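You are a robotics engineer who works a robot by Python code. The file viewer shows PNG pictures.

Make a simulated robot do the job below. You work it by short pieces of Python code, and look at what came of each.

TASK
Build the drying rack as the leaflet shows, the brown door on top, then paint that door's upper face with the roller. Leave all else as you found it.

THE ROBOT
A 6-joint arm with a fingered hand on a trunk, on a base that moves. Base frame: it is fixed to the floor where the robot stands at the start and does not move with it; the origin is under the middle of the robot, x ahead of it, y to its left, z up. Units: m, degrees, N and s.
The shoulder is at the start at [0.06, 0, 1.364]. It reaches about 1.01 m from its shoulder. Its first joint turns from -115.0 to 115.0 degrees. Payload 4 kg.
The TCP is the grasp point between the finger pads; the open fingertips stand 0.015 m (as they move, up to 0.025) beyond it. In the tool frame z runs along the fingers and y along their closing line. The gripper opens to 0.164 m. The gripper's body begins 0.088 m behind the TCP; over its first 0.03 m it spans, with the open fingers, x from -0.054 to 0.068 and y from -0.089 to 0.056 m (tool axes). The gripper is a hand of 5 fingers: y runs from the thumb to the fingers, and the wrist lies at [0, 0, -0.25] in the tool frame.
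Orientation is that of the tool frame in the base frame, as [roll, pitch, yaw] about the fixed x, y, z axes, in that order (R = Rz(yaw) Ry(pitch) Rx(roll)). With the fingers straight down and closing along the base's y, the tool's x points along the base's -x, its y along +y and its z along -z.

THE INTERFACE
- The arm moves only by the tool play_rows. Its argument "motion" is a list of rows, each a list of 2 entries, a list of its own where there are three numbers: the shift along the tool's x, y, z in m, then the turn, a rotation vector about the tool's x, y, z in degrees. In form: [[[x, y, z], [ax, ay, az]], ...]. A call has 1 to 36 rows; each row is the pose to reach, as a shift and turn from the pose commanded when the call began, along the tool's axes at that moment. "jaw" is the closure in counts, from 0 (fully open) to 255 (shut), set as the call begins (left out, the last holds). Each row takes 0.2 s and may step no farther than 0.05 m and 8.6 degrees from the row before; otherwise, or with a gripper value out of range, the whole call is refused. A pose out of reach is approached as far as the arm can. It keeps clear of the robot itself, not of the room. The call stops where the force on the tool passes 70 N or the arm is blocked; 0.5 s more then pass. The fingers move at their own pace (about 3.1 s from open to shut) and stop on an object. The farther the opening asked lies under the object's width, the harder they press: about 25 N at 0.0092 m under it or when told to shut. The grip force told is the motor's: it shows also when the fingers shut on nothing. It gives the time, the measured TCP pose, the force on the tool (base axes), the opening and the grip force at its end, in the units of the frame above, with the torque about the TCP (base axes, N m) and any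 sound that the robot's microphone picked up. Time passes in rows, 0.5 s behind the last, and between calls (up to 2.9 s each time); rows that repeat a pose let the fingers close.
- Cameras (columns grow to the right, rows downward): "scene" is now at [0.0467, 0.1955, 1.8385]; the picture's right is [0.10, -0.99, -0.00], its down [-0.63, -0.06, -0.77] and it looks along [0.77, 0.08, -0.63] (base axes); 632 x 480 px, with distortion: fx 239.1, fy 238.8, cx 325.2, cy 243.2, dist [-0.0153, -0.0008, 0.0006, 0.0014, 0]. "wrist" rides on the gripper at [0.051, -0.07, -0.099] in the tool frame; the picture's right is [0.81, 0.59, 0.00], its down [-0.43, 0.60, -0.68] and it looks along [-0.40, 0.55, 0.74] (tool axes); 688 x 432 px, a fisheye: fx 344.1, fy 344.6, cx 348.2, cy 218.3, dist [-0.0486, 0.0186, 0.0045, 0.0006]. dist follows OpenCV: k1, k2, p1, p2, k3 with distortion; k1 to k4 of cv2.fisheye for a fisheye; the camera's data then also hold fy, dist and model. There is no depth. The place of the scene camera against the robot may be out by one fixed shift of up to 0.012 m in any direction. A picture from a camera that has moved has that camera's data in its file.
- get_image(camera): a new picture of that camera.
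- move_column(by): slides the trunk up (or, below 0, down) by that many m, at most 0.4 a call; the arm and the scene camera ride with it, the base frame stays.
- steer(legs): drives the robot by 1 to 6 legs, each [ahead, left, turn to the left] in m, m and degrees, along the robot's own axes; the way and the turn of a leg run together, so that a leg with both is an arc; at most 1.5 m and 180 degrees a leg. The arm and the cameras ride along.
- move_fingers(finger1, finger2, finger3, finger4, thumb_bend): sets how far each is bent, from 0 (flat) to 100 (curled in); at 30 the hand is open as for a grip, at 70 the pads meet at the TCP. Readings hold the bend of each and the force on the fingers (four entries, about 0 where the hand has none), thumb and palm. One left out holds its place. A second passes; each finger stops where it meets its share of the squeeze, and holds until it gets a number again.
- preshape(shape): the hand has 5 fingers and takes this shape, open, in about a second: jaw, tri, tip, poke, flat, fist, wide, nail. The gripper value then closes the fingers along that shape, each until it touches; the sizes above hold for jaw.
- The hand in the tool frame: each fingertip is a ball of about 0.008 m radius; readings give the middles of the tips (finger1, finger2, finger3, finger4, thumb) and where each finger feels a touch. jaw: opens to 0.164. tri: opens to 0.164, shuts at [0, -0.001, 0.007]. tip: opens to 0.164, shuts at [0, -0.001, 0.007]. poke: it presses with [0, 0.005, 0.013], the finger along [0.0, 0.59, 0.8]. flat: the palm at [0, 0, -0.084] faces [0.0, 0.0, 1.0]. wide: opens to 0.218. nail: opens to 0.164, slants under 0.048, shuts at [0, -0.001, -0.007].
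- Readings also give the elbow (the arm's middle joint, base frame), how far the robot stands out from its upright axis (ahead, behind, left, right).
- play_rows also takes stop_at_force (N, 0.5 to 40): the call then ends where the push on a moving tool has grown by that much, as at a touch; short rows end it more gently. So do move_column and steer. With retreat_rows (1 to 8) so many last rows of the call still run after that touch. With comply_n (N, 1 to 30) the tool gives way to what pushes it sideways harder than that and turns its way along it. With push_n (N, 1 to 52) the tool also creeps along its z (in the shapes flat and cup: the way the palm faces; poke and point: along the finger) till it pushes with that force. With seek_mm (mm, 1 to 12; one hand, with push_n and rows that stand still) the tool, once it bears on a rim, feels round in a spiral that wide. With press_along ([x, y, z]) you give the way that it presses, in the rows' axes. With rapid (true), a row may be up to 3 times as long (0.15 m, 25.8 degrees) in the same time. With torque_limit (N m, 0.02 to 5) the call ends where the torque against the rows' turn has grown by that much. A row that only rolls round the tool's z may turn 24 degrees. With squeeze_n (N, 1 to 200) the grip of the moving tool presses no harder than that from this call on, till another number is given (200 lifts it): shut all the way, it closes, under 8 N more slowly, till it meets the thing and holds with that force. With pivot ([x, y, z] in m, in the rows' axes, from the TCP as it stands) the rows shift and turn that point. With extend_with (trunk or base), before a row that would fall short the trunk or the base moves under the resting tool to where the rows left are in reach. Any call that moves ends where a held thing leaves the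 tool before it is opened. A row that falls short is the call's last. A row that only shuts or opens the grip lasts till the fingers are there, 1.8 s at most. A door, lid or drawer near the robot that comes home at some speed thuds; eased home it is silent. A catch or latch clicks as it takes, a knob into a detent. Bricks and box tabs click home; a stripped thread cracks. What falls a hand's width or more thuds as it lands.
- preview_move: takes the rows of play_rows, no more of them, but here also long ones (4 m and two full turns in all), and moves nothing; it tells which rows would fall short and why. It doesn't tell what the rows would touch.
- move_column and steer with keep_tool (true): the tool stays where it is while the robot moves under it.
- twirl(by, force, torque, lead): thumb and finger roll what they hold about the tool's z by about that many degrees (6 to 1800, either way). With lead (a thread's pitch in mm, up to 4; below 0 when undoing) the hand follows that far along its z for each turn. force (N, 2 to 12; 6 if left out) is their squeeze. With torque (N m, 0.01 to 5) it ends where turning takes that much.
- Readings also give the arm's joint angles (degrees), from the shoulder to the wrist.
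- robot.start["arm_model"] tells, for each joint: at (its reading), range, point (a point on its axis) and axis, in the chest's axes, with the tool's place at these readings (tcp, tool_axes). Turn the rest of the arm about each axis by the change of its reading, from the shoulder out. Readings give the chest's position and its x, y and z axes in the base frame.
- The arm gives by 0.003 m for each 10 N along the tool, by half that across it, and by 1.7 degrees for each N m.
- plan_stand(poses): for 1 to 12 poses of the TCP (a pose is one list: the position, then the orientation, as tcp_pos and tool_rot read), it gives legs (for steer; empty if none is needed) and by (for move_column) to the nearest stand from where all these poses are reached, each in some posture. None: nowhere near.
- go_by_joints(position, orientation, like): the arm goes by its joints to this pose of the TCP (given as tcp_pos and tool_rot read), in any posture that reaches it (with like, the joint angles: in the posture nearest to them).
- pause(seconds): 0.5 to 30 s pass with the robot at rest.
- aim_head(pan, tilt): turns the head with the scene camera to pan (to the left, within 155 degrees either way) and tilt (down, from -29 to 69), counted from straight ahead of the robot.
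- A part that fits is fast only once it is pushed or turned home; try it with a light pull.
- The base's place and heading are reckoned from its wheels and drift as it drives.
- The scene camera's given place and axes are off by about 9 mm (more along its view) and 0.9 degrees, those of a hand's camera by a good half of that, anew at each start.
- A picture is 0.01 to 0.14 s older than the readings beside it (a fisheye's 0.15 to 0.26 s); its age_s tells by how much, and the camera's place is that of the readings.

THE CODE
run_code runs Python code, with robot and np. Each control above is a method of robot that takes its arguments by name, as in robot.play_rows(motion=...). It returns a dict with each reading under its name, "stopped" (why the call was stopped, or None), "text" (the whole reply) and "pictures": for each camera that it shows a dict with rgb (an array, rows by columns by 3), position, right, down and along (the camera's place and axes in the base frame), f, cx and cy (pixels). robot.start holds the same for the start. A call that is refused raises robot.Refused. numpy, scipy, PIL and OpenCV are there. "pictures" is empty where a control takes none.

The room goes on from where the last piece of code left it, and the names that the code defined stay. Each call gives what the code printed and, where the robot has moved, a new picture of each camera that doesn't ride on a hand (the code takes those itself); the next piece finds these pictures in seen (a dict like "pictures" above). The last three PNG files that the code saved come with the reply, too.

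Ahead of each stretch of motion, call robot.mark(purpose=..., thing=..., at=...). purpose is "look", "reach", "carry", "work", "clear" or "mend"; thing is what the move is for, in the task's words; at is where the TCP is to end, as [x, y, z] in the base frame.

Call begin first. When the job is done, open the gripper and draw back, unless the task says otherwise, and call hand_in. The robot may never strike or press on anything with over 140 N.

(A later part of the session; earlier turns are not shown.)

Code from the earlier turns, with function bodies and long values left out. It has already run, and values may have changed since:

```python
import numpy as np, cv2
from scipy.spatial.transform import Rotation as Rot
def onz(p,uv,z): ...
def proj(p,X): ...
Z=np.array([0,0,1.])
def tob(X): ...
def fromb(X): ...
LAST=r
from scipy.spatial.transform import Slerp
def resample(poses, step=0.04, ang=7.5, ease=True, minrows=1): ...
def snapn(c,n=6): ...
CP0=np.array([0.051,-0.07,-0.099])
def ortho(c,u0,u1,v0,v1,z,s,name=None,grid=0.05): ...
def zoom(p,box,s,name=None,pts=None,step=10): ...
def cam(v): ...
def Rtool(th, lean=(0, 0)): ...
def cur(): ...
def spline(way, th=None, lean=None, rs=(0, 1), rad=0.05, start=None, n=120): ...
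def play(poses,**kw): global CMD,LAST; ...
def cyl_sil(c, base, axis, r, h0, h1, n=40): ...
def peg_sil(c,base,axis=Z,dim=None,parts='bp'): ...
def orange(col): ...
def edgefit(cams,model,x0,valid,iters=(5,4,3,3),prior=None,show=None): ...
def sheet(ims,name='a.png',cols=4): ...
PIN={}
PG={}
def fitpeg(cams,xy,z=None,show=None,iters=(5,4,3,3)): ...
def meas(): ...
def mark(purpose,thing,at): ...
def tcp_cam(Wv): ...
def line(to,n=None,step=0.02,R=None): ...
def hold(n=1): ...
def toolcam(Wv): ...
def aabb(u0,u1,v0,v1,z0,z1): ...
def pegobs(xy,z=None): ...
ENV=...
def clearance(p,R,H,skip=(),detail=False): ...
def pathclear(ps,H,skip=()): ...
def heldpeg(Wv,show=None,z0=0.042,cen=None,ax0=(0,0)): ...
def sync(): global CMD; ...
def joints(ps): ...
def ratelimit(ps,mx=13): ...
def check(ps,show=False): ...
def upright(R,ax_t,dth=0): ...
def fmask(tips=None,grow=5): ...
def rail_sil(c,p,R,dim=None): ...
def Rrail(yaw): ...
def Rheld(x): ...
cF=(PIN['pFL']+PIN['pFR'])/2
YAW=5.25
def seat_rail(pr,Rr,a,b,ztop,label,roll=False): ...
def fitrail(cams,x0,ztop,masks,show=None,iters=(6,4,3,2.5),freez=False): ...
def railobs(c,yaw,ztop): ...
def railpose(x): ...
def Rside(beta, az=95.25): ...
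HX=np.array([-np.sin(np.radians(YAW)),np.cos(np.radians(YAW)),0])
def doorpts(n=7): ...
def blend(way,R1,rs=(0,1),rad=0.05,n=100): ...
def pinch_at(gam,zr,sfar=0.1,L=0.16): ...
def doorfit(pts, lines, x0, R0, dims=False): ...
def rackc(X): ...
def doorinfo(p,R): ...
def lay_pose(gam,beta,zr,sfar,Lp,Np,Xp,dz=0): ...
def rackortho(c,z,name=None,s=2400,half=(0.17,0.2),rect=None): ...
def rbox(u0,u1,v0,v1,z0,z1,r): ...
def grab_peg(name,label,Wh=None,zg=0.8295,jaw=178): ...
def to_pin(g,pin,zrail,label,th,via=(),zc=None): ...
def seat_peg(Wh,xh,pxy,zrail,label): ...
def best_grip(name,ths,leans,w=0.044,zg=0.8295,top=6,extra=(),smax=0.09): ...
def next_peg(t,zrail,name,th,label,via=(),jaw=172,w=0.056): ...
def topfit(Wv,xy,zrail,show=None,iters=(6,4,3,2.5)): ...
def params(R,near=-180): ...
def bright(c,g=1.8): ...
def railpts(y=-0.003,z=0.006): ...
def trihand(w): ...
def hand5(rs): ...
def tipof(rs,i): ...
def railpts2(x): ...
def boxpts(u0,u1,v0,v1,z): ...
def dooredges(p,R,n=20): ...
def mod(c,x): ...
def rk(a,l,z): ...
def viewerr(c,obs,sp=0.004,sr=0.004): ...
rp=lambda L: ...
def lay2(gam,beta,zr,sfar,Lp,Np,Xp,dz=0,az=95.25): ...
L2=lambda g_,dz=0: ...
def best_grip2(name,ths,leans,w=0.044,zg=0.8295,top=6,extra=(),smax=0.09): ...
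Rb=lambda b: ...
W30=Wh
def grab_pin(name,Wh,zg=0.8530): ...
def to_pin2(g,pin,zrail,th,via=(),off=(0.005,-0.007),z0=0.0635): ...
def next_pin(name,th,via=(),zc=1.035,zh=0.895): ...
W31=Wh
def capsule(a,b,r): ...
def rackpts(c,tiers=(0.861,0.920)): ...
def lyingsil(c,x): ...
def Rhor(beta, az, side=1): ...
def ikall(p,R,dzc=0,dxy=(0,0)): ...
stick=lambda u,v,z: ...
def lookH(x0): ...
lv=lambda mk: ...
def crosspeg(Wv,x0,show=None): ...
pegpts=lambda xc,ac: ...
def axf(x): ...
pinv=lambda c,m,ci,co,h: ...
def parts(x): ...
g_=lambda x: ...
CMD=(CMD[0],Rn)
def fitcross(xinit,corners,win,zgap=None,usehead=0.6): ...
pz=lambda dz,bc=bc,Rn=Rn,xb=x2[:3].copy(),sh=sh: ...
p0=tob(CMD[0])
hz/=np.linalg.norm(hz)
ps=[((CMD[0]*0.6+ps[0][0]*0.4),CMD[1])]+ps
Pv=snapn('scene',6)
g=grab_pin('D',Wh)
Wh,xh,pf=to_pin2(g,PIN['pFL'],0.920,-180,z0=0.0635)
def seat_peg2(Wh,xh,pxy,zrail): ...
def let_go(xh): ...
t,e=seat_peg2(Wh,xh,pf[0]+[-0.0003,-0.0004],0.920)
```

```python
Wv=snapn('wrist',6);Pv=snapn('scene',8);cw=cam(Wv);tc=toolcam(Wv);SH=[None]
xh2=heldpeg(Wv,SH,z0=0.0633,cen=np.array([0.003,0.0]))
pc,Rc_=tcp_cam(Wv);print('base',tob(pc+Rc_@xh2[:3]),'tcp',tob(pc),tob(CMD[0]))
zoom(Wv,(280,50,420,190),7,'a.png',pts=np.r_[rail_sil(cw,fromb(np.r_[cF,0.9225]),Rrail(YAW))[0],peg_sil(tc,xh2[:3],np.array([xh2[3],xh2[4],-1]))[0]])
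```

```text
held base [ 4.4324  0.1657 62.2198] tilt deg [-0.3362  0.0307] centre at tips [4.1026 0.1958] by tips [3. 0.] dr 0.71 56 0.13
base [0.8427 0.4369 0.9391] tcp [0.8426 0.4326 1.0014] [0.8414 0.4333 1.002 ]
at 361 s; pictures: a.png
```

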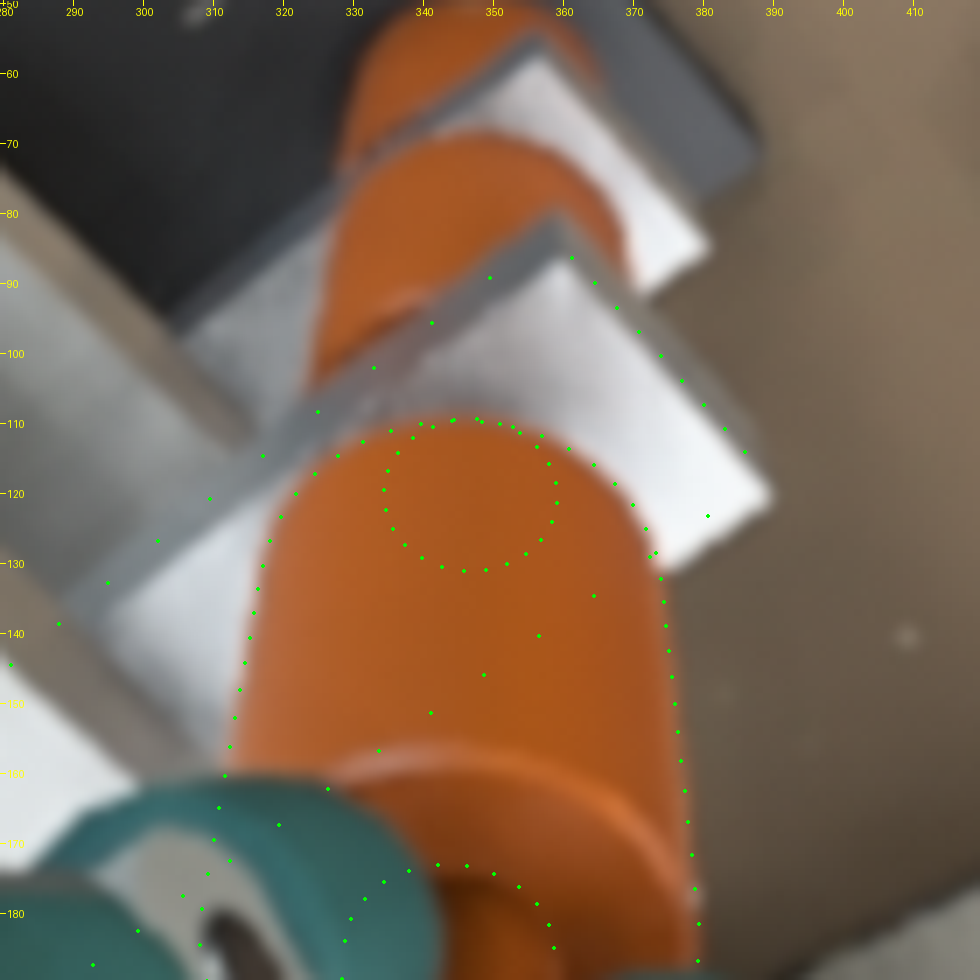

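```python
def railend(Wv,pin,sg,z,win):
    c=cam(Wv);mk=fmask(grow=5)
    inwin=lambda uv:(uv[:,0]>win[0])&(uv[:,0]<win[1])&(uv[:,1]>win[2])&(uv[:,1]<win[3])
    md=lambda c,x:rail_sil(c,fromb(np.r_[x[:2],x[2]]-sg*0.13*HX),Rrail(YAW))
    SH=[None];r=edgefit([c],md,np.r_[pin,z],lambda c,m,ci,co,h:inwin(m[0])&(m[2]<2)&(ci.mean(1)>co.mean(1)+12)&(orange(ci)<0.06)&(orange(co)<0.2),iters=(6,4,3,2.5),prior=lambda x:np.r_[(x[2]-z)/0.0002]);return r
def pinfit(Wv,xy,z,SH=None):
    def valid(c,m,ci,co,h): return (orange(ci)>0.13)&(orange(co)<0.06)&(co.mean(1)>110)
    def model(c,x):
        b_=cyl_sil(c,fromb([x[0],x[1],z]),Z,0.0064,0,0.0135);return b_[0],b_[1],b_[2]
    return edgefit([cam(Wv)],model,np.r_[xy],lambda c,m,ci,co,h:valid(c,m,ci,co,h)&(m[2]!=0),iters=(5,4,3,2.5),show=SH)
zz=0.925
eh=railend(Wh,PIN['pFL'],1,zz,(290,400,50,150));en=railend(Wv,PIN['pFL'],1,zz,(290,400,70,160));SH=[None];ph=pinfit(Wh,pf[0],zz,SH);print(eh,en,ph,topfit(Wh,pf[0],zz))
pin_now=ph[0]-eh[0][:2]+en[0][:2];print('pin now',pin_now,'base',tob(pc+Rc_@xh2[:3]),'shift',(pin_now-tob(pc+Rc_@xh2[:3])[:2])*1000)
SH.append(zoom(Wh,(300,55,400,135),7,None,pts=rail_sil(cam(Wh),fromb(np.r_[eh[0][:2],zz]-0.13*HX),Rrail(YAW))[0]));sheet(SH,cols=2)
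```

```text
(array([0.8428, 0.4359, 0.925 ]), np.int64(20), np.float64(0.08654146724565714)) (array([0.8438, 0.438 , 0.925 ]), np.int64(16), np.float64(0.05427706635418694)) (array([0.841, 0.437]), np.int64(33), np.float64(0.24370956327946813)) (array([0.8418, 0.4367]), np.int64(52), np.float64(0.3652770455464743))
pin now [0.842  0.4391] base [0.8427 0.4369 0.9391] shift [-0.7161  2.1503]
at 361 s; pictures: a.png
```

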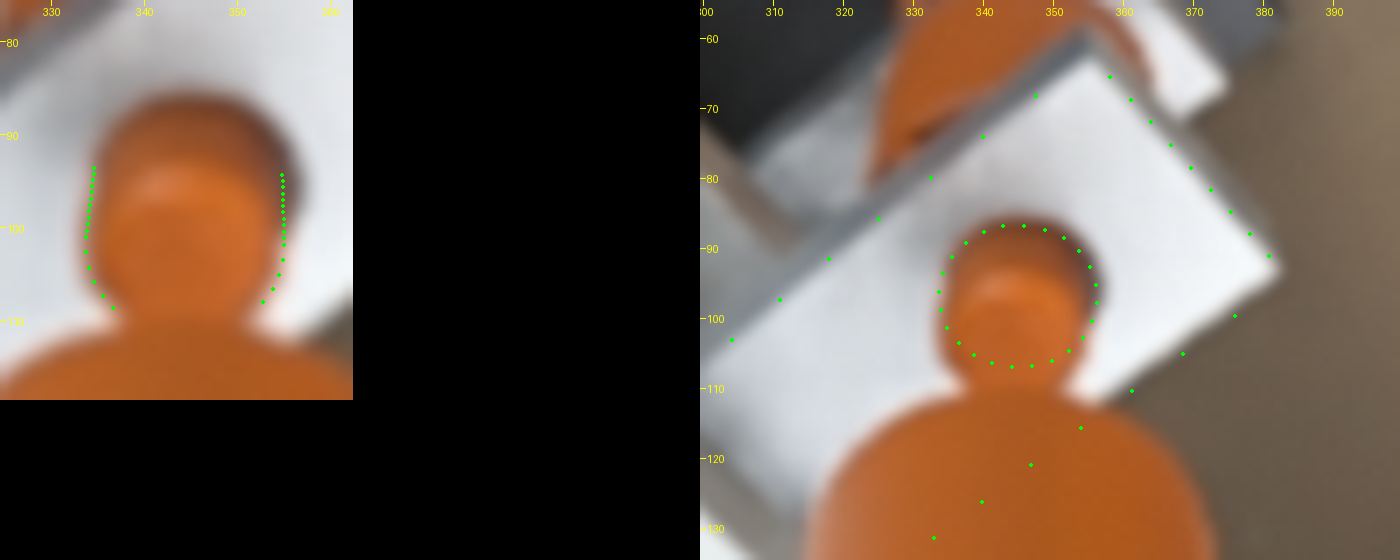

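```python
t=tob(CMD[0])[:2]+[-0.0001,0.0017];R_=CMD[1];zs=1.002-0.014
ps=[(fromb(np.r_[t,zs+dz]),R_) for dz in (0.0155,0.0135,0.010,0.007,0.004,0.0015)]
mark('work','spacer',np.r_[t,zs]);r=play(ps,stop_at_force=10)
if r['stopped']: sync();CMD=(CMD[0],R_)
e=meas()[0][2]-zs;print('above',e*1000)
if e<0.005: let_go(xh2)
```

```text
t 362.3 stopped None tcp [0.8409 0.436  0.9901] th,lean [-180.1    0.2   -0.1] F [0.6 1.2 1.1] T [ 0.04 -0.05  0.  ] w 0.0108 gf 24.8 ff [0.0, 17.1, 14.6, 0.0, 22.4, 0.0] q [-29.3, 32.3, 0.0, 97.9, -0.1, 49.6, 29.0]
  > touch: [-, [0.007, 0.0071, 0.0065], [-0.0023, 0.0062, 0.0067], -, [0.0012, -0.0061, 0.0047]]
  meas-cmd mm [-0.4  1.   0.6] deg [-0.1  -0.2  -0.06]
above 2.0999999999999908
t 363.8 stopped None tcp [0.8409 0.436  0.9901] th,lean [-180.1    0.1   -0.1] F [-0.4  0.5 -0.1] T [-0.02  0.02  0.  ] w 0.0377 gf 0.0 ff [0.0, 0.0, 0.1, 0.1, 0.0, 0.0] q [-29.3, 32.4, 0.0, 97.9, -0.1, 49.7, 29.0]
  > mean force: [0.16, 0.02, 0.3]
  meas-cmd mm [-0.4  1.   0.6] deg [-0.1  -0.1  -0.06]
held base [ 3.9433  1.1735 64.076 ] tilt deg [ 0.435  -0.6889] centre at tips [4.3843 0.4751] by tips [4.4324 0.1657] dr 0.63 62 0.15
base [0.8436 0.4387 0.9242]
at 364 s; pictures: scene, a.png
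```

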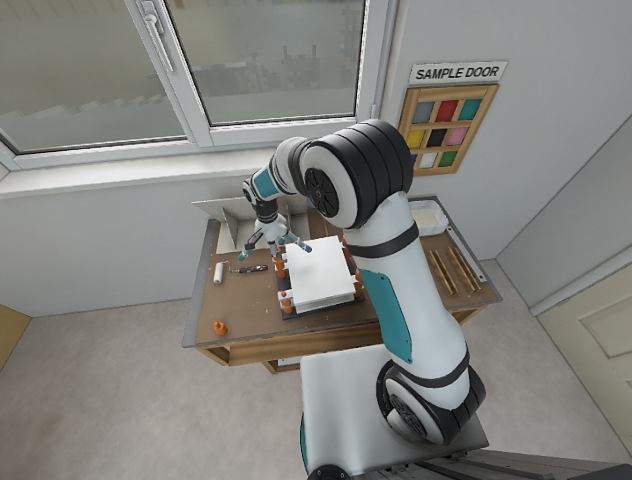

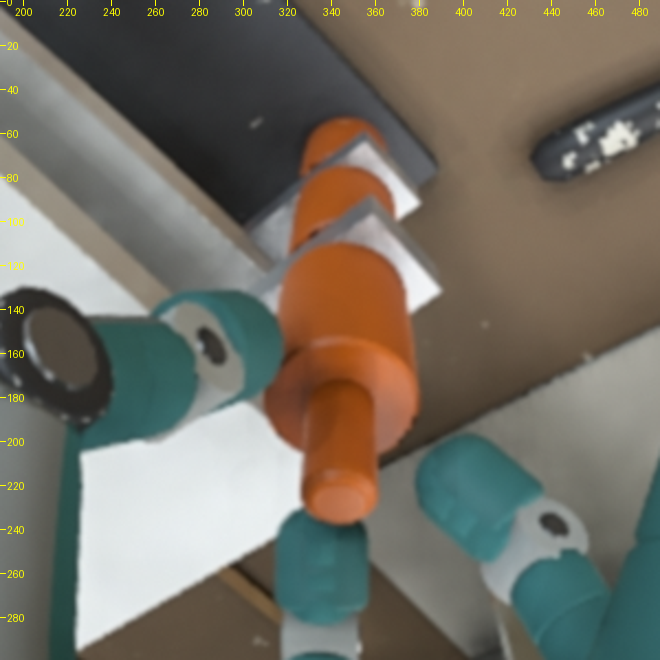

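```python
ENV['t3FL']=pegobs(PIN['pFL'],0.920)
def next_pin(name,th,via=(),zc=1.035,zh=0.895):
    p,R=cur();t=tob(p)[:2]
    ps=resample(spline([np.r_[t,zc+0.015]]+[np.array(v) for v in via]+[np.r_[PG[name],zh+0.07],np.r_[PG[name],zh]],th=th,lean=(0,0),rad=0.025,rs=(0.2,0.75)),step=0.04)
    ps=ratelimit(ps);assert check(ps)<1;assert pathclear(ps[1:],hand5([0.1187,0.027,0.027,0.1187,0.027]))>0.003
    mark('reach','spacer',np.r_[PG[name],0.853])
    play(ps)
    Wh=snapn('wrist',3);print(fitpeg([cam(Wh)],PG[name],z=0.7885,iters=(8,6,4,3)),tob(tcp_cam(Wh)[0]));return Wh
Wh=next_pin('C',-180,via=[(0.77,0.53,1.04)])
Pv=snapn('scene',4);zoom(Pv,(195,215,395,345),5,'b.png')
g=grab_pin('C',Wh)
assert 0.008<LAST['grip_width']<0.015
Wh,xh,pf=to_pin2(g,PIN['pNL'],0.920,-180,z0=0.0635,off=(0.007,-0.007))
SH=[None];print(topfit(Wh,pf[0],0.9245),pinfit(Wh,pf[0],0.9245,SH),railend(Wh,PIN['pNL'],1,0.9245,(290,400,50,150)))
```

```text
rows 12 ik err 0.0 q min [-58.  27.   0.  93.   0.  42.  29.] max [-29.  45.   0.  98.   0.  56.  58.] max step 4.0
clearance 10 [('C', 0.0275, 4), ('bench', 0.0942, 1), ('railN2', 0.1047, 3), ('t2NL', 0.1128, 3)]
t 366.7 stopped None tcp [0.6575 0.6546 0.8949] th,lean [-180.1    0.1   -0.1] F [-0.4  0.6  0.1] T [ 0.   -0.01  0.01] w 0.0385 gf 0.0 ff [0.1, 0.0, 0.0, 0.0, 0.1, 0.0] q [-58.5, 44.3, 0.0, 93.6, -0.1, 42.0, 58.2]
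  meas-cmd mm [-1.2 -0.4 -0.1] deg [-0.1  -0.1  -0.06]
(array([0.6572, 0.6605]), np.int64(64), np.float64(0.18)) [0.6599 0.6547 0.8932]
peg [0.6572 0.6605] 64 0.18
rows 4 ik err 0.0 q min [-59.  44.   0.  91.   0.  39.  58.] max [-58.  50.   0.  93.   0.  42.  58.] max step 2.0
t 367.7 stopped None tcp [0.6571 0.6604 0.8532] th,lean [-180.1    0.1   -0.1] F [ 0.3 -0.1  0.4] T [-0.05  0.   -0.02] w 0.0385 gf 0.1 ff [0.1, 0.0, 0.0, 0.1, 0.0, 0.1] q [-58.9, 49.5, 0.0, 91.5, -0.1, 38.9, 58.6]
  meas-cmd mm [ 0.  -0.3  0.2] deg [-0.1  -0.1  -0.06]
t 369.2 stopped None tcp [0.6571 0.6604 0.8532] th,lean [-180.1    0.1   -0.1] F [-0.3  0.4 -0.3] T [ 0.01 -0.01 -0.04] w 0.0081 gf 17.5 ff [0.1, 5.6, 6.4, 0.0, 9.9, 0.0] q [-58.9, 49.5, 0.0, 91.5, -0.1, 38.9, 58.6]
  > mean force: [-0.06, 0.09, 0.1]
  > touch: [-, [0.0041, 0.0066, 0.007], [-0.004, 0.0048, 0.0068], -, [0.0002, -0.0073, 0.0074]]
  meas-cmd mm [ 0.  -0.3  0.2] deg [-0.1  -0.1  -0.06]
[[0.1123, -0.0366, -0.0099], [0.0074, 0.0096, 0.0072], [-0.0081, 0.0104, 0.007], [-0.1092, -0.0353, -0.0066], [0.0005, -0.0124, 0.0074]]
rows 12 ik err 0.0 q min [-59.  11.   0.  91.   0.  39.  35.] max [-36.  50.   0. 122.   0.  54.  58.] max step 6.0
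clearance 9 [('t2NL', 0.0284, 9), ('door2', 0.0329, 9), ('railN2', 0.0423, 9), ('onpNL', 0.0874, 9)]
t 372.1 stopped None tcp [0.701  0.4166 1.0298] th,lean [-180.1    0.1   -0. ] F [-0.4 -0.4 -1.2] T [0.01 0.04 0.03] w 0.0077 gf 17.6 ff [0.0, 9.6, 12.4, 0.0, 17.9, 0.0] q [-36.3, 11.5, 0.0, 122.5, 0.0, 45.9, 35.9]
  > touch: [-, [0.0051, 0.0064, 0.0059], [-0.0026, 0.0061, 0.0075], -, [-0.0002, -0.0078, 0.0075]]
  meas-cmd mm [ 1.  -0.9  0.3] deg [-0.   -0.1  -0.06]
held base [ 2.5068  1.9302 64.9197] tilt deg [-2.3005 -1.1425] centre at tips [0.1398 0.7552] by tips [ 0. -1.] dr 0.8 52 0.17
(array([0.6937, 0.4243]), np.int64(57), np.float64(0.3082957613789454)) [0.7013 0.4173 1.0279]
(array([0.693 , 0.4249]), np.int64(57), np.float64(0.3116335635245933)) (array([0.6928, 0.4253]), np.int64(38), np.float64(0.30645504848389593)) (array([0.6935, 0.4238, 0.9245]), np.int64(20), np.float64(0.14740050039147112))
at 372 s; pictures: scene, b.png, a.png
```

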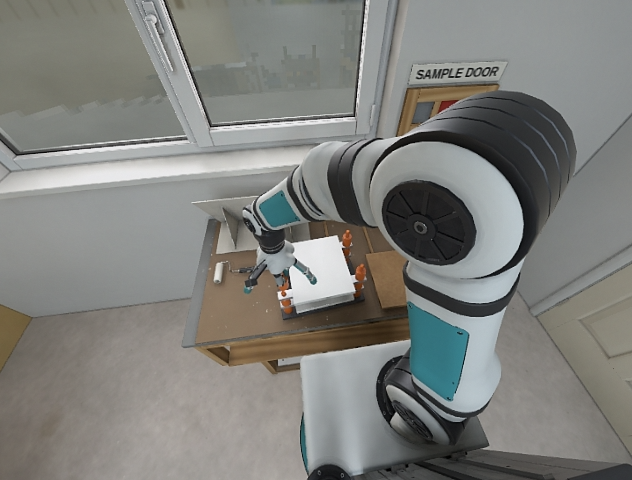

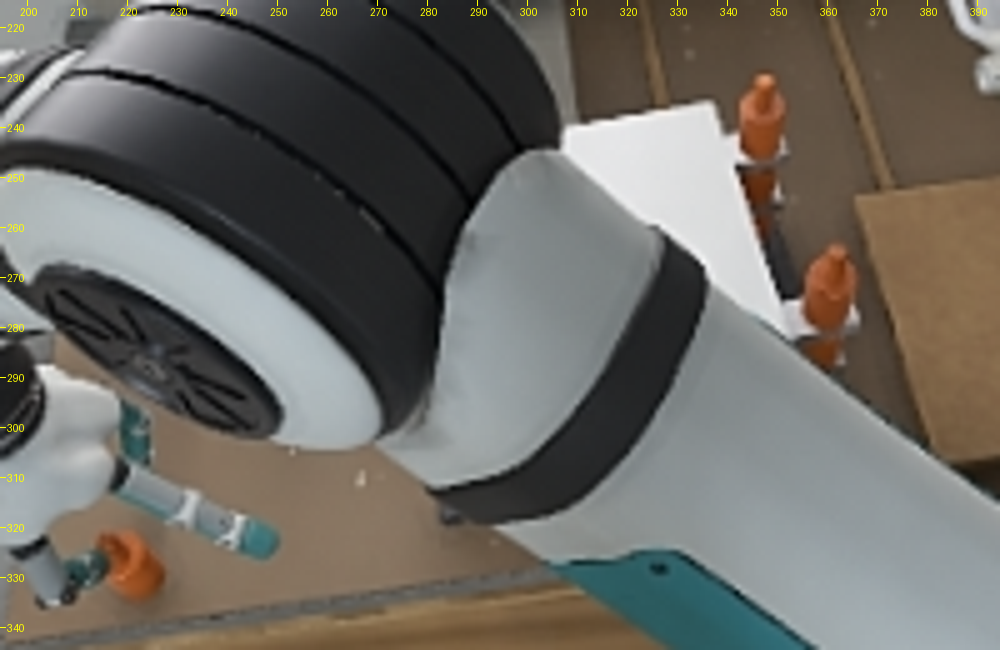

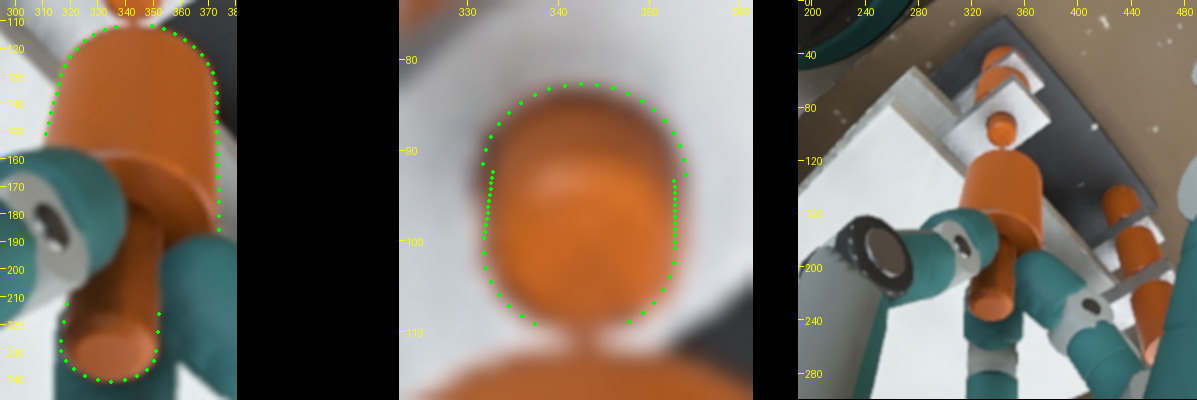

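```python
def two_step(Wh,xh,pxy,pin,sg,zrd):
    e0=railend(Wh,pin,sg,zrd,(290,400,50,150))
    pc,Rc_=tcp_cam(Wh);a_t=np.array([xh[3],xh[4],-1]);Rn=upright(CMD[1],a_t*[0.8,0.8,1])
    b=tob(CMD[0]+CMD[1]@xh[:3]);d=pxy-tob(pc+Rc_@xh[:3])[:2];print('shift',d*1000)
    zb=b[2]-(tob(pc+Rc_@xh[:3])[2]-zrd)     # cmd height of the base when seated
    pz=lambda xy,dz:fromb(np.r_[xy,zb+dz])-Rn@xh[:3]
    t=b[:2]+d;mark('work','spacer',tob(pz(t,0)))
    sl=Slerp([0,1],Rot.from_matrix([CMD[1],Rn]))
    ps=[(CMD[0]+(pz(t,0.024)-CMD[0])*k,sl(k).as_matrix()) for k in (0.35,0.8,1)]+[(pz(t,0.019),Rn)];assert check(ps)<1;play(ps)
    Wv=snapn('wrist',4);pc2,Rc2=tcp_cam(Wv);dzc=(tob(pc2-meas()[0])[2])-(tob(pc)[2]-zm0)
    e1=railend(Wv,pin,sg,zrd+dzc,(290,400,65,160));x2=heldpeg(Wv,None,z0=xh[2],cen=xh[:2]+xh[3:5]*(xh[2]-0.006))
    k=(xh[2]+0.099)/(x2[2]+0.099);b2=CP0+(x2[:3]-CP0)*k
    d2=pxy-e0[0][:2]+e1[0][:2]-tob(pc2+Rc2@b2)[:2];print(e0,e1,'second shift',d2*1000)
    assert np.linalg.norm(d2)<0.004
    t=t+d2*0.85
    r=play([(pz(t,dz),Rn) for dz in (0.017,0.0135,0.010,0.007,0.004,0.0015)],stop_at_force=10)
    if r['stopped']: sync();globals()['CMD']=(CMD[0],Rn)
    e=meas()[0][2]-pz(t,0)[2];print('above',e*1000);return e
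zm0=meas()[0][2]
xh_=xh.copy();xh_[:3]=CP0+(xh[:3]-CP0)*(0.0640+0.099)/(xh[2]+0.099)
e=two_step(Wh,xh_,np.array([0.6932,0.4248]),PIN['pNL'],1,0.923)
if e<0.005: let_go(xh_)
```

```text
shift [-9.5314  4.9023]
rows 4 ik err 0.0 q min [-38.  12.   0. 122.  -1.  45.  36.] max [-36.  15.   0. 122.   0.  46.  38.] max step 1.0
t 373.2 stopped None tcp [0.6909 0.4233 1.0068] th,lean [-180.1   -0.9   -1.9] F [-0.5 -0.6  0.4] T [-0.01 -0.   -0.04] w 0.0077 gf 17.1 ff [0.0, 9.6, 12.3, 0.0, 18.0, 0.1] q [-38.3, 14.7, 0.0, 122.1, -1.3, 45.0, 39.0]
  > touch: [-, [0.0051, 0.0056, 0.0065], [-0.0034, 0.0058, 0.0067], -, [-0.0002, -0.0064, 0.0074]]
  meas-cmd mm [-0.6 -1.1 -0.9] deg [-0.06 -0.01 -0.07]
held base [ 2.6709  1.6981 64.446 ] tilt deg [-2.1407 -1.289 ] centre at tips [0.4862 0.3831] by tips [0.4489 0.3699] dr 0.8 53 0.22
(array([0.6939, 0.4236, 0.923 ]), np.int64(20), np.float64(0.14171140796373322)) (array([0.693 , 0.4247, 0.9237]), np.int64(17), np.float64(0.0783472827747319)) second shift [-0.841   1.4128]
t 374.9 stopped None tcp [0.6911 0.4257 0.9904] th,lean [-180.2   -0.8   -1.9] F [-0.  -0.4 -0.6] T [-0.01 -0.06 -0.01] w 0.0077 gf 17.9 ff [0.1, 9.7, 12.8, 0.0, 17.7, 0.0] q [-38.5, 16.7, 0.0, 122.5, -1.4, 42.5, 39.3]
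  > touch: [-, [0.0049, 0.0056, 0.0064], [-0.0035, 0.0056, 0.0074], -, [0.0, -0.0074, 0.007]]
  meas-cmd mm [0.4 0.  0.2] deg [-0.06 -0.11 -0.17]
above 1.7245939266723465
t 376.8 stopped None tcp [0.6909 0.4258 0.9905] th,lean [-180.2   -0.9   -1.9] F [-0.1  0.3  0.3] T [-0.03 -0.03  0.  ] w 0.0374 gf 0.0 ff [0.0, 0.0, 0.1, 0.0, 0.0, 0.0] q [-38.5, 16.7, 0.0, 122.5, -1.3, 42.6, 39.3]
  > mean force: [-0.03, 0.01, 0.21]
  meas-cmd mm [0.1 0.1 0.3] deg [-0.06 -0.01 -0.17]
held base [ 1.3314  3.3317 65.0372] tilt deg [-1.4206 -1.6018] centre at tips [-0.1327  1.6808] by tips [2.7789 1.5266] dr 0.64 62 0.21
base [0.6939 0.424  0.9231]
at 377 s; pictures: scene, a.png
```

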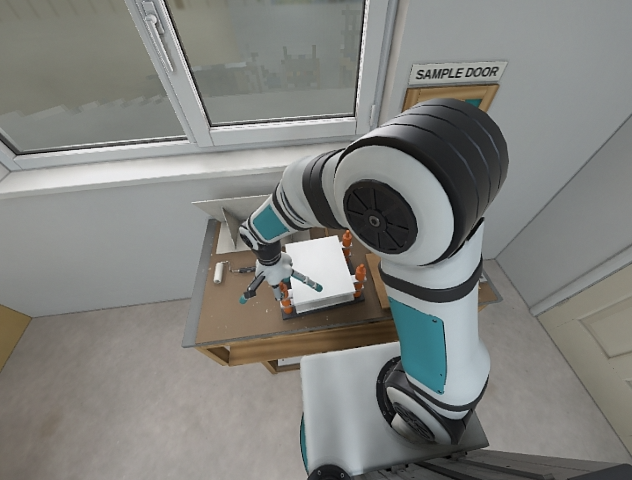

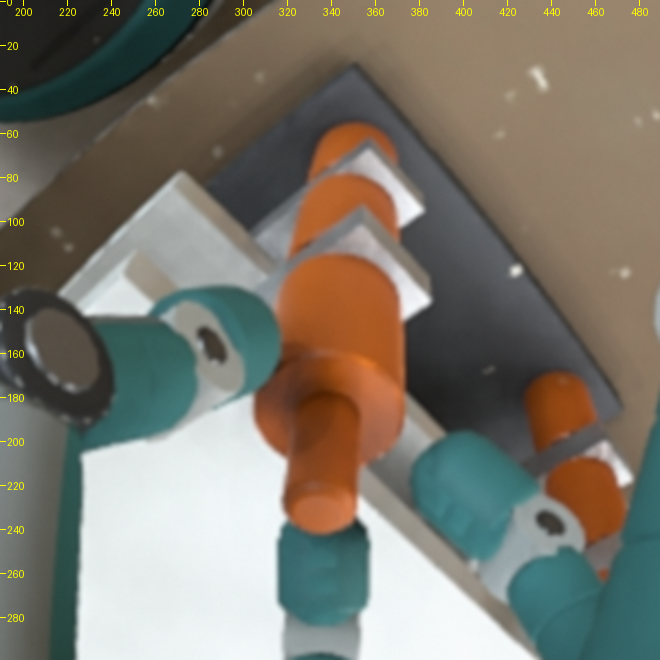

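```python
ENV['t3NL']=pegobs(PIN['pNL'],0.920)
sheet([ortho(cam(W31),0.78,1.05,-0.43,-0.25,0.789,3000,None,grid=0.02),ortho(cam(W30),0.62,0.89,-0.43,-0.25,0.789,3000,None,grid=0.02)],'a.png',cols=2)
c=cam(W31);print('slat4 end',tob(onz(c,[(232,95),(243,88)],0.821)),'slat3 end',tob(onz(c,[(261,71),(273,64)],0.821)))
print(fitrail([c],(0.838,-0.3394,-88.6),0.803,[fmask(grow=7)],iters=(6,4,3)))
for lean in ((0,0),(0,6),(-6,6)):
  for u in (0.87,0.88,0.89,0.90):
    R=Rtool(-88.6,lean);print(lean,u,clearance(fromb([u,-0.3385,0.8017]),R,hand5([0.1187,0.028,0.028,0.1187,0.028]),('rail6',),True)[:3])
```

```text
slat4 end [[ 0.8546 -0.3032  0.821 ]
 [ 0.8556 -0.2952  0.821 ]] slat3 end [[ 0.8546 -0.2806  0.821 ]
 [ 0.8557 -0.2729  0.821 ]]
(array([  0.8407,  -0.3453, -88.6914,   0.7994]), 76, np.float64(0.07))
(0, 0) 0.87 [('slat4', -0.0081, 1), ('bench', 0.0009, 1), ('slat3', 0.013, 1)]
(0, 0) 0.88 [('slat4', -0.0081, 1), ('bench', 0.0009, 1), ('slat3', 0.013, 1)]
(0, 0) 0.89 [('slat4', -0.0025, 1), ('bench', 0.0009, 1), ('slat3', 0.0131, 1)]
(0, 0) 0.9 [('bench', 0.0009, 1), ('slat4', 0.0057, 1), ('tray', 0.0069, 2)]
(0, 6) 0.87 [('slat4', -0.0047, 1), ('bench', -0.002, 4), ('slat3', 0.0176, 1)]
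(0, 6) 0.88 [('slat4', -0.0047, 1), ('bench', -0.002, 4), ('slat3', 0.0176, 1)]
(0, 6) 0.89 [('bench', -0.002, 4), ('slat4', -0.001, 1), ('tray', 0.0174, 2)]
(0, 6) 0.9 [('bench', -0.002, 4), ('slat4', 0.0075, 1), ('tray', 0.0076, 2)]
(-6, 6) 0.87 [('slat4', -0.003, 1), ('bench', -0.002, 4), ('slat3', 0.0189, 1)]
(-6, 6) 0.88 [('slat4', -0.0029, 1), ('bench', -0.002, 4), ('slat3', 0.0189, 1)]
(-6, 6) 0.89 [('bench', -0.002, 4), ('slat4', 0.0019, 1), ('tray', 0.013, 2)]
(-6, 6) 0.9 [('bench', -0.002, 4), ('tray', 0.0032, 2), ('slat4', 0.0107, 1)]
at 377 s; pictures: a.png
```

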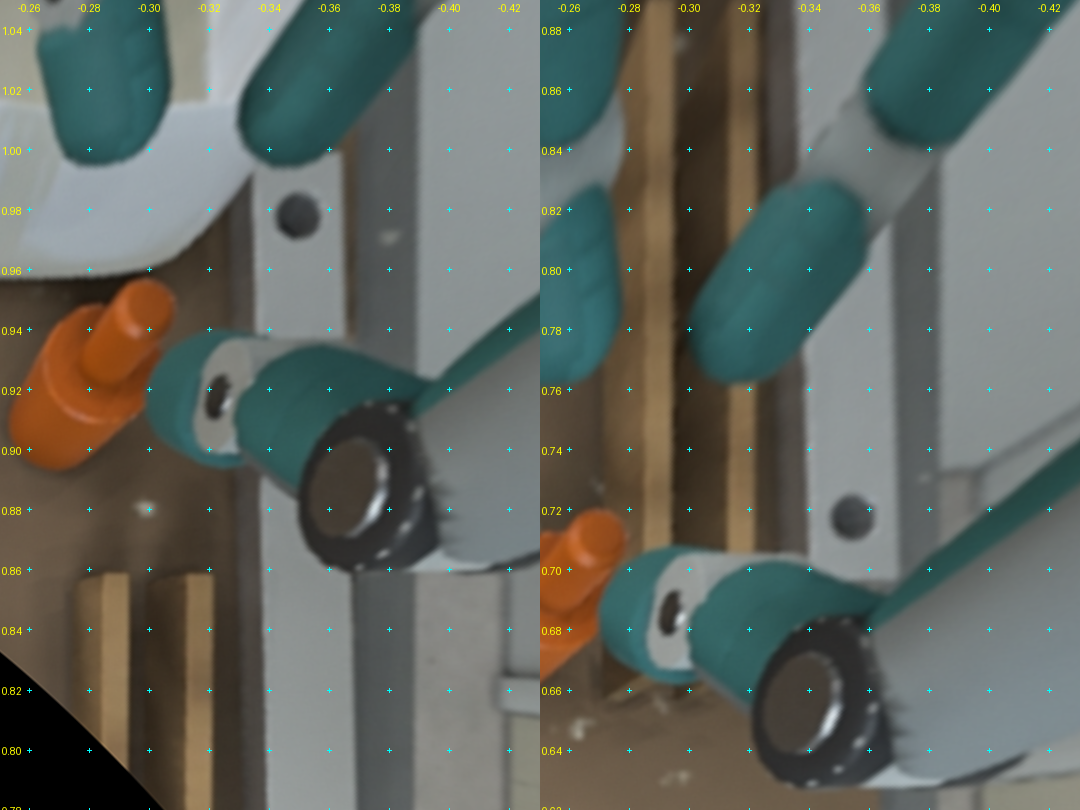

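```python
ENV['slat4']=aabb(0.655,0.8565,-0.3032,-0.2952,0.786,0.818);ENV['slat3']=aabb(0.655,0.8565,-0.2806,-0.2729,0.786,0.818)
ENV['rail6']=railobs([0.839,-0.3410],-88.6,0.800)
H34=hand5([0.1187,0.033,0.033,0.1187,0.032])
for lean in ((0,0),(0,4),(3,4),(0,7)):
  for u in (0.892,0.896,0.90):
    R=Rtool(-88.6,lean);print(lean,u,min((clearance(fromb([u,-0.3375,z]),R,H34,('bench','rail6'),True)[:2] for z in (0.8025,0.81,0.82,0.83)),key=lambda a:a[0][1]))
p0=tob(CMD[0]);hov=np.array([0.893,-0.337,0.868])
ps=ratelimit(resample(spline([p0+[0,0,0.06],[0.76,0.12,1.06],[0.86,-0.25,1.0],hov+[0,0,0.06],hov],th=-88.6,lean=(0,4),rs=(0.25,0.88),rad=0.04),step=0.048))
check(ps);pathclear(ps[1:],H34)
```

```text
(0, 0) 0.892 [('slat4', -0.0028, 1), ('slat3', 0.0084, 1)]
(0, 0) 0.896 [('slat4', 0.0011, 1), ('tray', 0.0088, 2)]
(0, 0) 0.9 [('slat4', 0.0044, 1), ('tray', 0.0048, 2)]
(0, 4) 0.892 [('slat4', -0.0019, 1), ('slat3', 0.0112, 1)]
(0, 4) 0.896 [('slat4', 0.0017, 1), ('tray', 0.0089, 2)]
(0, 4) 0.9 [('tray', 0.0049, 2), ('slat4', 0.0055, 1)]
(3, 4) 0.892 [('slat4', -0.0034, 1), ('slat3', 0.0101, 1)]
(3, 4) 0.896 [('slat4', 0.0004, 1), ('slat3', 0.0111, 1)]
(3, 4) 0.9 [('slat4', 0.004, 1), ('tray', 0.0073, 2)]
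(0, 7) 0.892 [('slat4', -0.0009, 1), ('tray', 0.0132, 2)]
(0, 7) 0.896 [('slat4', 0.0025, 1), ('tray', 0.0092, 2)]
(0, 7) 0.9 [('tray', 0.0052, 2), ('slat4', 0.0061, 1)]
rows 26 ik err 0.0 q min [ -38.    4.    0.   26.   -2.   43. -136.] max [ 44.  82.   0. 127.   3.  75.  39.] max step 13.0
clearance 24 [('tray', 0.0327, 2), ('slat4', 0.0404, 1), ('slat3', 0.0483, 1), ('rail6', 0.0528, 4)]
at 377 s; pictures: none, as the robot has not moved
```

```python
hov=np.array([0.899,-0.337,0.868])
ps=ratelimit(resample(spline([p0+[0,0,0.06],[0.76,0.12,1.06],[0.86,-0.24,0.985],hov+[0,0,0.045],hov],th=-88.6,lean=(0,3),rs=(0.25,0.88),rad=0.035),step=0.048))
assert check(ps)<1 and pathclear(ps[1:],H34)>0.01
mark('reach','rail',[0.84,-0.355,0.806])
play(ps[:2]);play(ps[2:],jaw=180)
Wv=snapn('wrist',4);Pv=snapn('scene',6);cw=cam(Wv);W36=Wv;P18=Pv
x6=fitrail([cw],(0.839,-0.341,-88.6),0.8025,[fmask(grow=7)],iters=(8,6,4,3));print(x6,tob(tcp_cam(Wv)[0]),LAST['fingertips'])
x=x6[0];zoom(Wv,(0,0,688,432),1.5,'a.png',pts=np.r_[rail_sil(cw,fromb([x[0],x[1],x[3]]),Rrail(x[2]))[0],proj(cw,fromb([[0.8565,-0.3032,0.821],[0.8565,-0.2952,0.821]]+[[0.952,v,0.863] for v in np.linspace(-0.286,-0.2,5)]))],step=40)
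zoom(Pv,(255,205,405,335),7,'b.png')
```

```text
rows 25 ik err 0.0 q min [ -38.    4.    0.   24.   -2.   43. -135.] max [ 43.  83.   0. 127.   3.  75.  39.] max step 13.0
clearance 23 [('tray', 0.0273, 2), ('slat4', 0.0424, 1), ('slat3', 0.05, 1), ('rail6', 0.0534, 4)]
t 377.8 stopped None tcp [0.6969 0.4    1.051 ] th,lean [-180.2   -0.9   -1.9] F [ 0.5  0.2 -0.5] T [-0.04  0.01  0.02] w 0.0374 gf 0.0 ff [0.0, 0.0, 0.1, 0.1, 0.1, 0.0] q [-35.2, 8.7, 0.0, 122.5, -1.3, 50.5, 35.8]
  meas-cmd mm [ 0.4 -0.3  1. ] deg [-0.06 -0.01 -0.17]
t 382.9 stopped None tcp [ 0.8997 -0.3403  0.8684] th,lean [-88.6  -0.1   3.2] F [ 0.3 -0.3 -0.2] T [0.02 0.05 0.02] w 0.047 gf 0.1 ff [0.0, 0.1, 0.0, 0.0, 0.1, 0.1] q [43.1, 82.2, 0.0, 25.5, 2.4, 74.5, -135.7]
  meas-cmd mm [ 0.7 -3.3  0.4] deg [0.2  0.08 0.05]
(array([  0.779 ,  -0.347 , -88.9065,   0.8025]), 45, np.float64(0.08)) [ 0.9001 -0.3397  0.867 ] [[0.1126, -0.0366, -0.0107], [0.0185, 0.0263, 0.0068], [-0.0179, 0.0256, 0.0064], [-0.113, -0.037, -0.0106], [0.0006, -0.0318, 0.0071]]
at 383 s; pictures: scene, a.png, b.png
```

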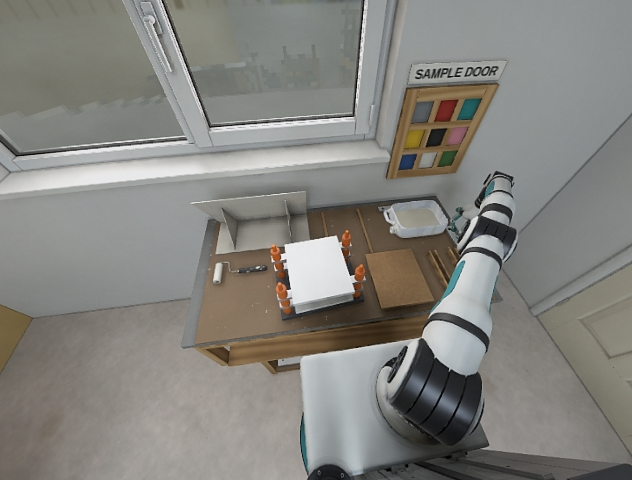

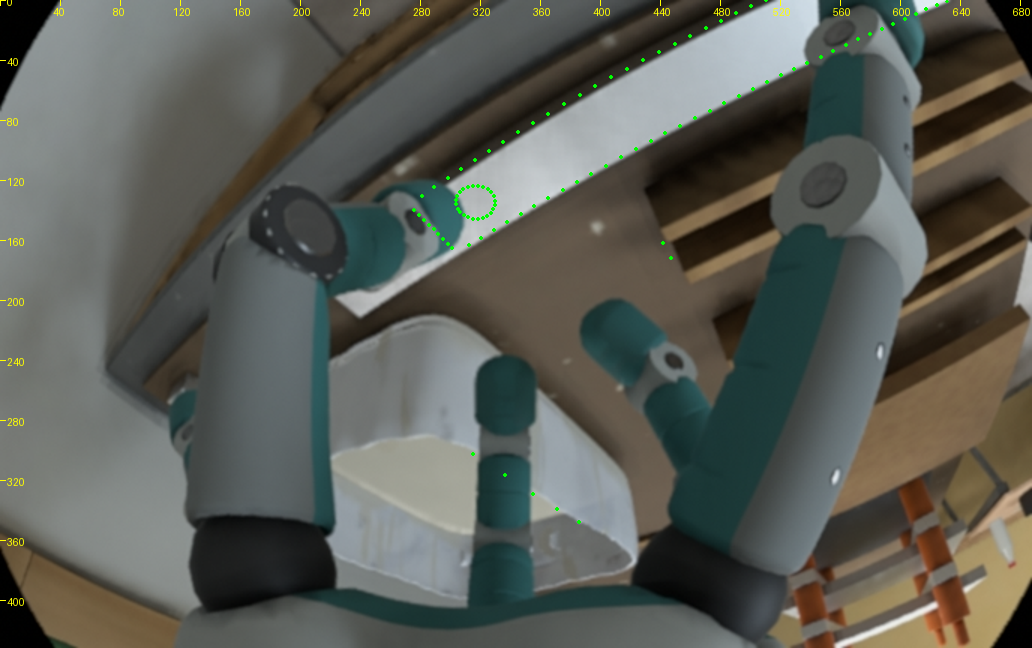

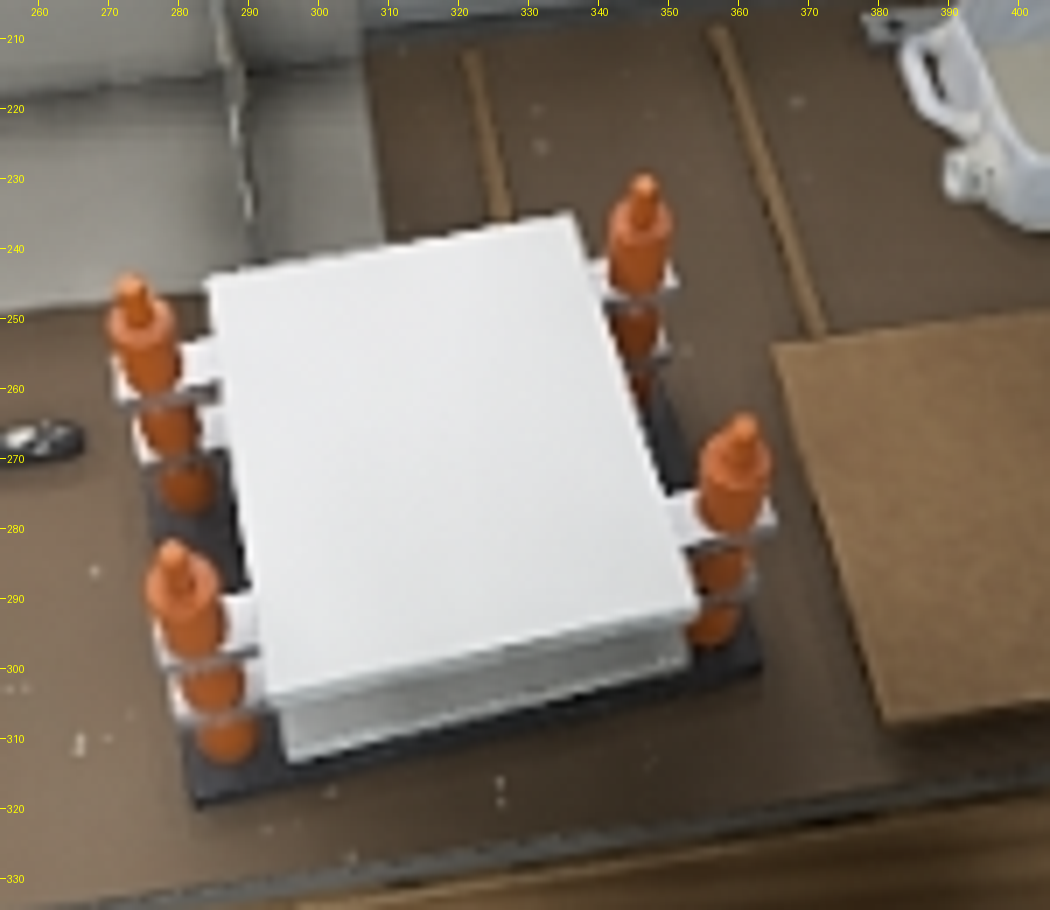

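```python
print('slat corner',tob(onz(cw,[(441,157.5)],0.8205)),'rail far corner',tob(onz(cw,[(240,211)],0.8025)),'tray rim',tob(onz(cw,[(312,292),(365,321),(400,346)],0.863)))
R_=CMD[1];g=np.array([0.8985,-0.3402,0.8065])
ps=line(g,step=0.016);assert check(ps)<1
r=play(ps,stop_at_force=8)
if not r['stopped']:
    g2=g+[0,-0.0225,0];mark('work','rail',g2)
    ps=[(fromb(g+(g2-g)*t),R_) for t in (0.25,0.55,0.85,1)];play(ps,stop_at_force=10)
Wv=snapn('wrist',4);cw=cam(Wv)
x6=fitrail([cw],(0.839,-0.357,-93),0.8025,[fmask(grow=7)],iters=(10,8,6,4,3));print(x6,tob(tcp_cam(Wv)[0]),LAST['fingertips'])
x=x6[0];zoom(Wv,(0,0,688,432),1.5,'a.png',pts=rail_sil(cw,fromb([x[0],x[1],x[3]]),Rrail(x[2]))[0],step=40)
```

```text
slat corner [[ 0.8556 -0.3053  0.8205]] rail far corner [[ 0.9866 -0.3278  0.8025]] tray rim [[ 0.9465 -0.2953  0.863 ]
 [ 0.9408 -0.2484  0.863 ]
 [ 0.9417 -0.1954  0.863 ]]
rows 6 ik err 2.4 q min [  43.   81.    0.   12.    2.   73. -135.] max [  43.   94.    0.   28.    2.   77. -135.] max step 9.0
Traceback (most recent call last):
  File "code183", line 4, in <module>
    ps=line(g,step=0.016);assert check(ps)<1
                                 ^^^^^^^^^^^
AssertionError
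at 383 s; pictures: none, as the robot has not moved
```

```python
ENV['tray']=rbox(0.947,1.116,-0.311,-0.088,0.786,0.86,0.025);ENV['slat4']=aabb(0.655,0.856,-0.3053,-0.2965,0.786,0.818)
H33=hand5([0.1187,0.032,0.032,0.1187,0.032])
for lean in ((6,0),(8,0),(8,2)):
  for u in (0.899,0.902,0.905):
    R=Rtool(-88.6,lean);Q,E=joints([(fromb([u,-0.341,0.807]),R),(fromb([u,-0.364,0.807]),R)]);print(lean,u,min((clearance(fromb([u,-0.3415,z]),R,H33,('bench','rail6'),True)[:2] for z in (0.8035,0.81,0.82,0.83)),key=lambda a:a[0][1]),Q[1:,3].round(0),E.round(1))
print(joints([(fromb([0.84,-0.359,0.806]),Rtool(-93,l)) for l in ((0,0),(3,0))]))
```

```text
(6, 0) 0.899 [('slat4', 0.0013, 1), ('tray', 0.006, 2)] [40. 28.] [0. 0.]
(6, 0) 0.902 [('tray', 0.0031, 2), ('slat4', 0.004, 1)] [39. 25.] [0. 0.]
(6, 0) 0.905 [('tray', 0.0001, 2), ('slat4', 0.0066, 1)] [38. 22.] [0. 0.]
(8, 0) 0.899 [('slat4', 0.0002, 1), ('tray', 0.0076, 2)] [44. 33.] [0. 0.]
(8, 0) 0.902 [('slat4', 0.0029, 1), ('tray', 0.0046, 2)] [43. 31.] [0. 0.]
(8, 0) 0.905 [('tray', 0.0017, 2), ('slat4', 0.0052, 1)] [41. 29.] [0. 0.]
(8, 2) 0.899 [('slat4', 0.0007, 1), ('tray', 0.008, 2)] [40. 27.] [0. 0.]
(8, 2) 0.902 [('slat4', 0.0034, 1), ('tray', 0.005, 2)] [39. 25.] [0. 0.]
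(8, 2) 0.905 [('tray', 0.002, 2), ('slat4', 0.006, 1)] [37. 22.] [0. 0.]
(array([[  42.9031,   80.9707,    0.    ,   27.9919,    2.259 ,   73.0531, -135.4083],
       [  46.6731,   76.4997,    0.    ,   45.9116,   -0.0214,   57.5324, -134.0712],
       [  47.4513,   74.4097,    0.    ,   50.1041,    2.7474,   53.4473, -136.4597]]), array([0., 0.]))
at 383 s; pictures: none, as the robot has not moved
```

```python
R_=Rtool(-88.6,(8,1));g=np.array([0.9015,-0.3408,0.8085])
ps=resample(spline([g+[-0.002,0,0.03],g],lean=(8,1),rs=(0,0.6),rad=0.01),step=0.016,ang=3);assert check(ps)<1
r=play(ps,stop_at_force=8)
if not r['stopped']:
    g2=g+[0,-0.0215,0];mark('work','rail',g2)
    ps=[(fromb(g+(g2-g)*t),R_) for t in (0.25,0.55,0.85,1)];play(ps,stop_at_force=10)
Wv=snapn('wrist',4);cw=cam(Wv)
x6=fitrail([cw],(0.839,-0.357,-93),0.8025,[fmask(grow=7)],iters=(10,8,6,4,3));print(x6,tob(tcp_cam(Wv)[0]),LAST['fingertips'])
x=x6[0];zoom(Wv,(0,0,688,432),1.5,'a.png',pts=rail_sil(cw,fromb([x[0],x[1],x[3]]),Rrail(x[2]))[0],step=40)
```

```text
rows 6 ik err 0.0 q min [  43.   76.    0.   28.    2.   55. -140.] max [  44.   81.    0.   43.    8.   73. -135.] max step 6.0
t 386.4 stopped None tcp [ 0.9019 -0.341   0.808 ] th,lean [-88.5   7.9   1.3] F [0.9 0.9 0.3] T [-0.01  0.01  0.  ] w 0.047 gf 0.0 ff [0.0, 0.0, 0.1, 0.1, 0.1, 0.0] q [44.4, 79.1, 0.0, 40.5, 7.9, 55.8, -140.4]
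  meas-cmd mm [ 0.4 -0.2 -0.5] deg [0.28 0.13 0.14]
t 387.7 stopped None tcp [ 0.9019 -0.3631  0.8089] th,lean [-88.5   7.9   1.4] F [-0.3 -0.3  0.6] T [-0.03  0.01  0.  ] w 0.0474 gf 0.1 ff [0.0, 0.2, 0.0, 0.0, 0.0, 0.1] q [45.6, 84.6, 0.0, 29.8, 7.5, 61.2, -140.8]
  meas-cmd mm [ 0.4 -0.8  0.4] deg [0.38 0.13 0.15]
(array([  0.7799,  -0.3547, -92.1093,   0.8025]), 24, np.float64(0.06)) [ 0.9018 -0.3615  0.8062] [[0.1126, -0.0366, -0.0107], [0.0185, 0.0263, 0.0068], [-0.0179, 0.0256, 0.0064], [-0.113, -0.037, -0.0106], [0.0006, -0.0318, 0.0071]]
at 388 s; pictures: scene, a.png
```

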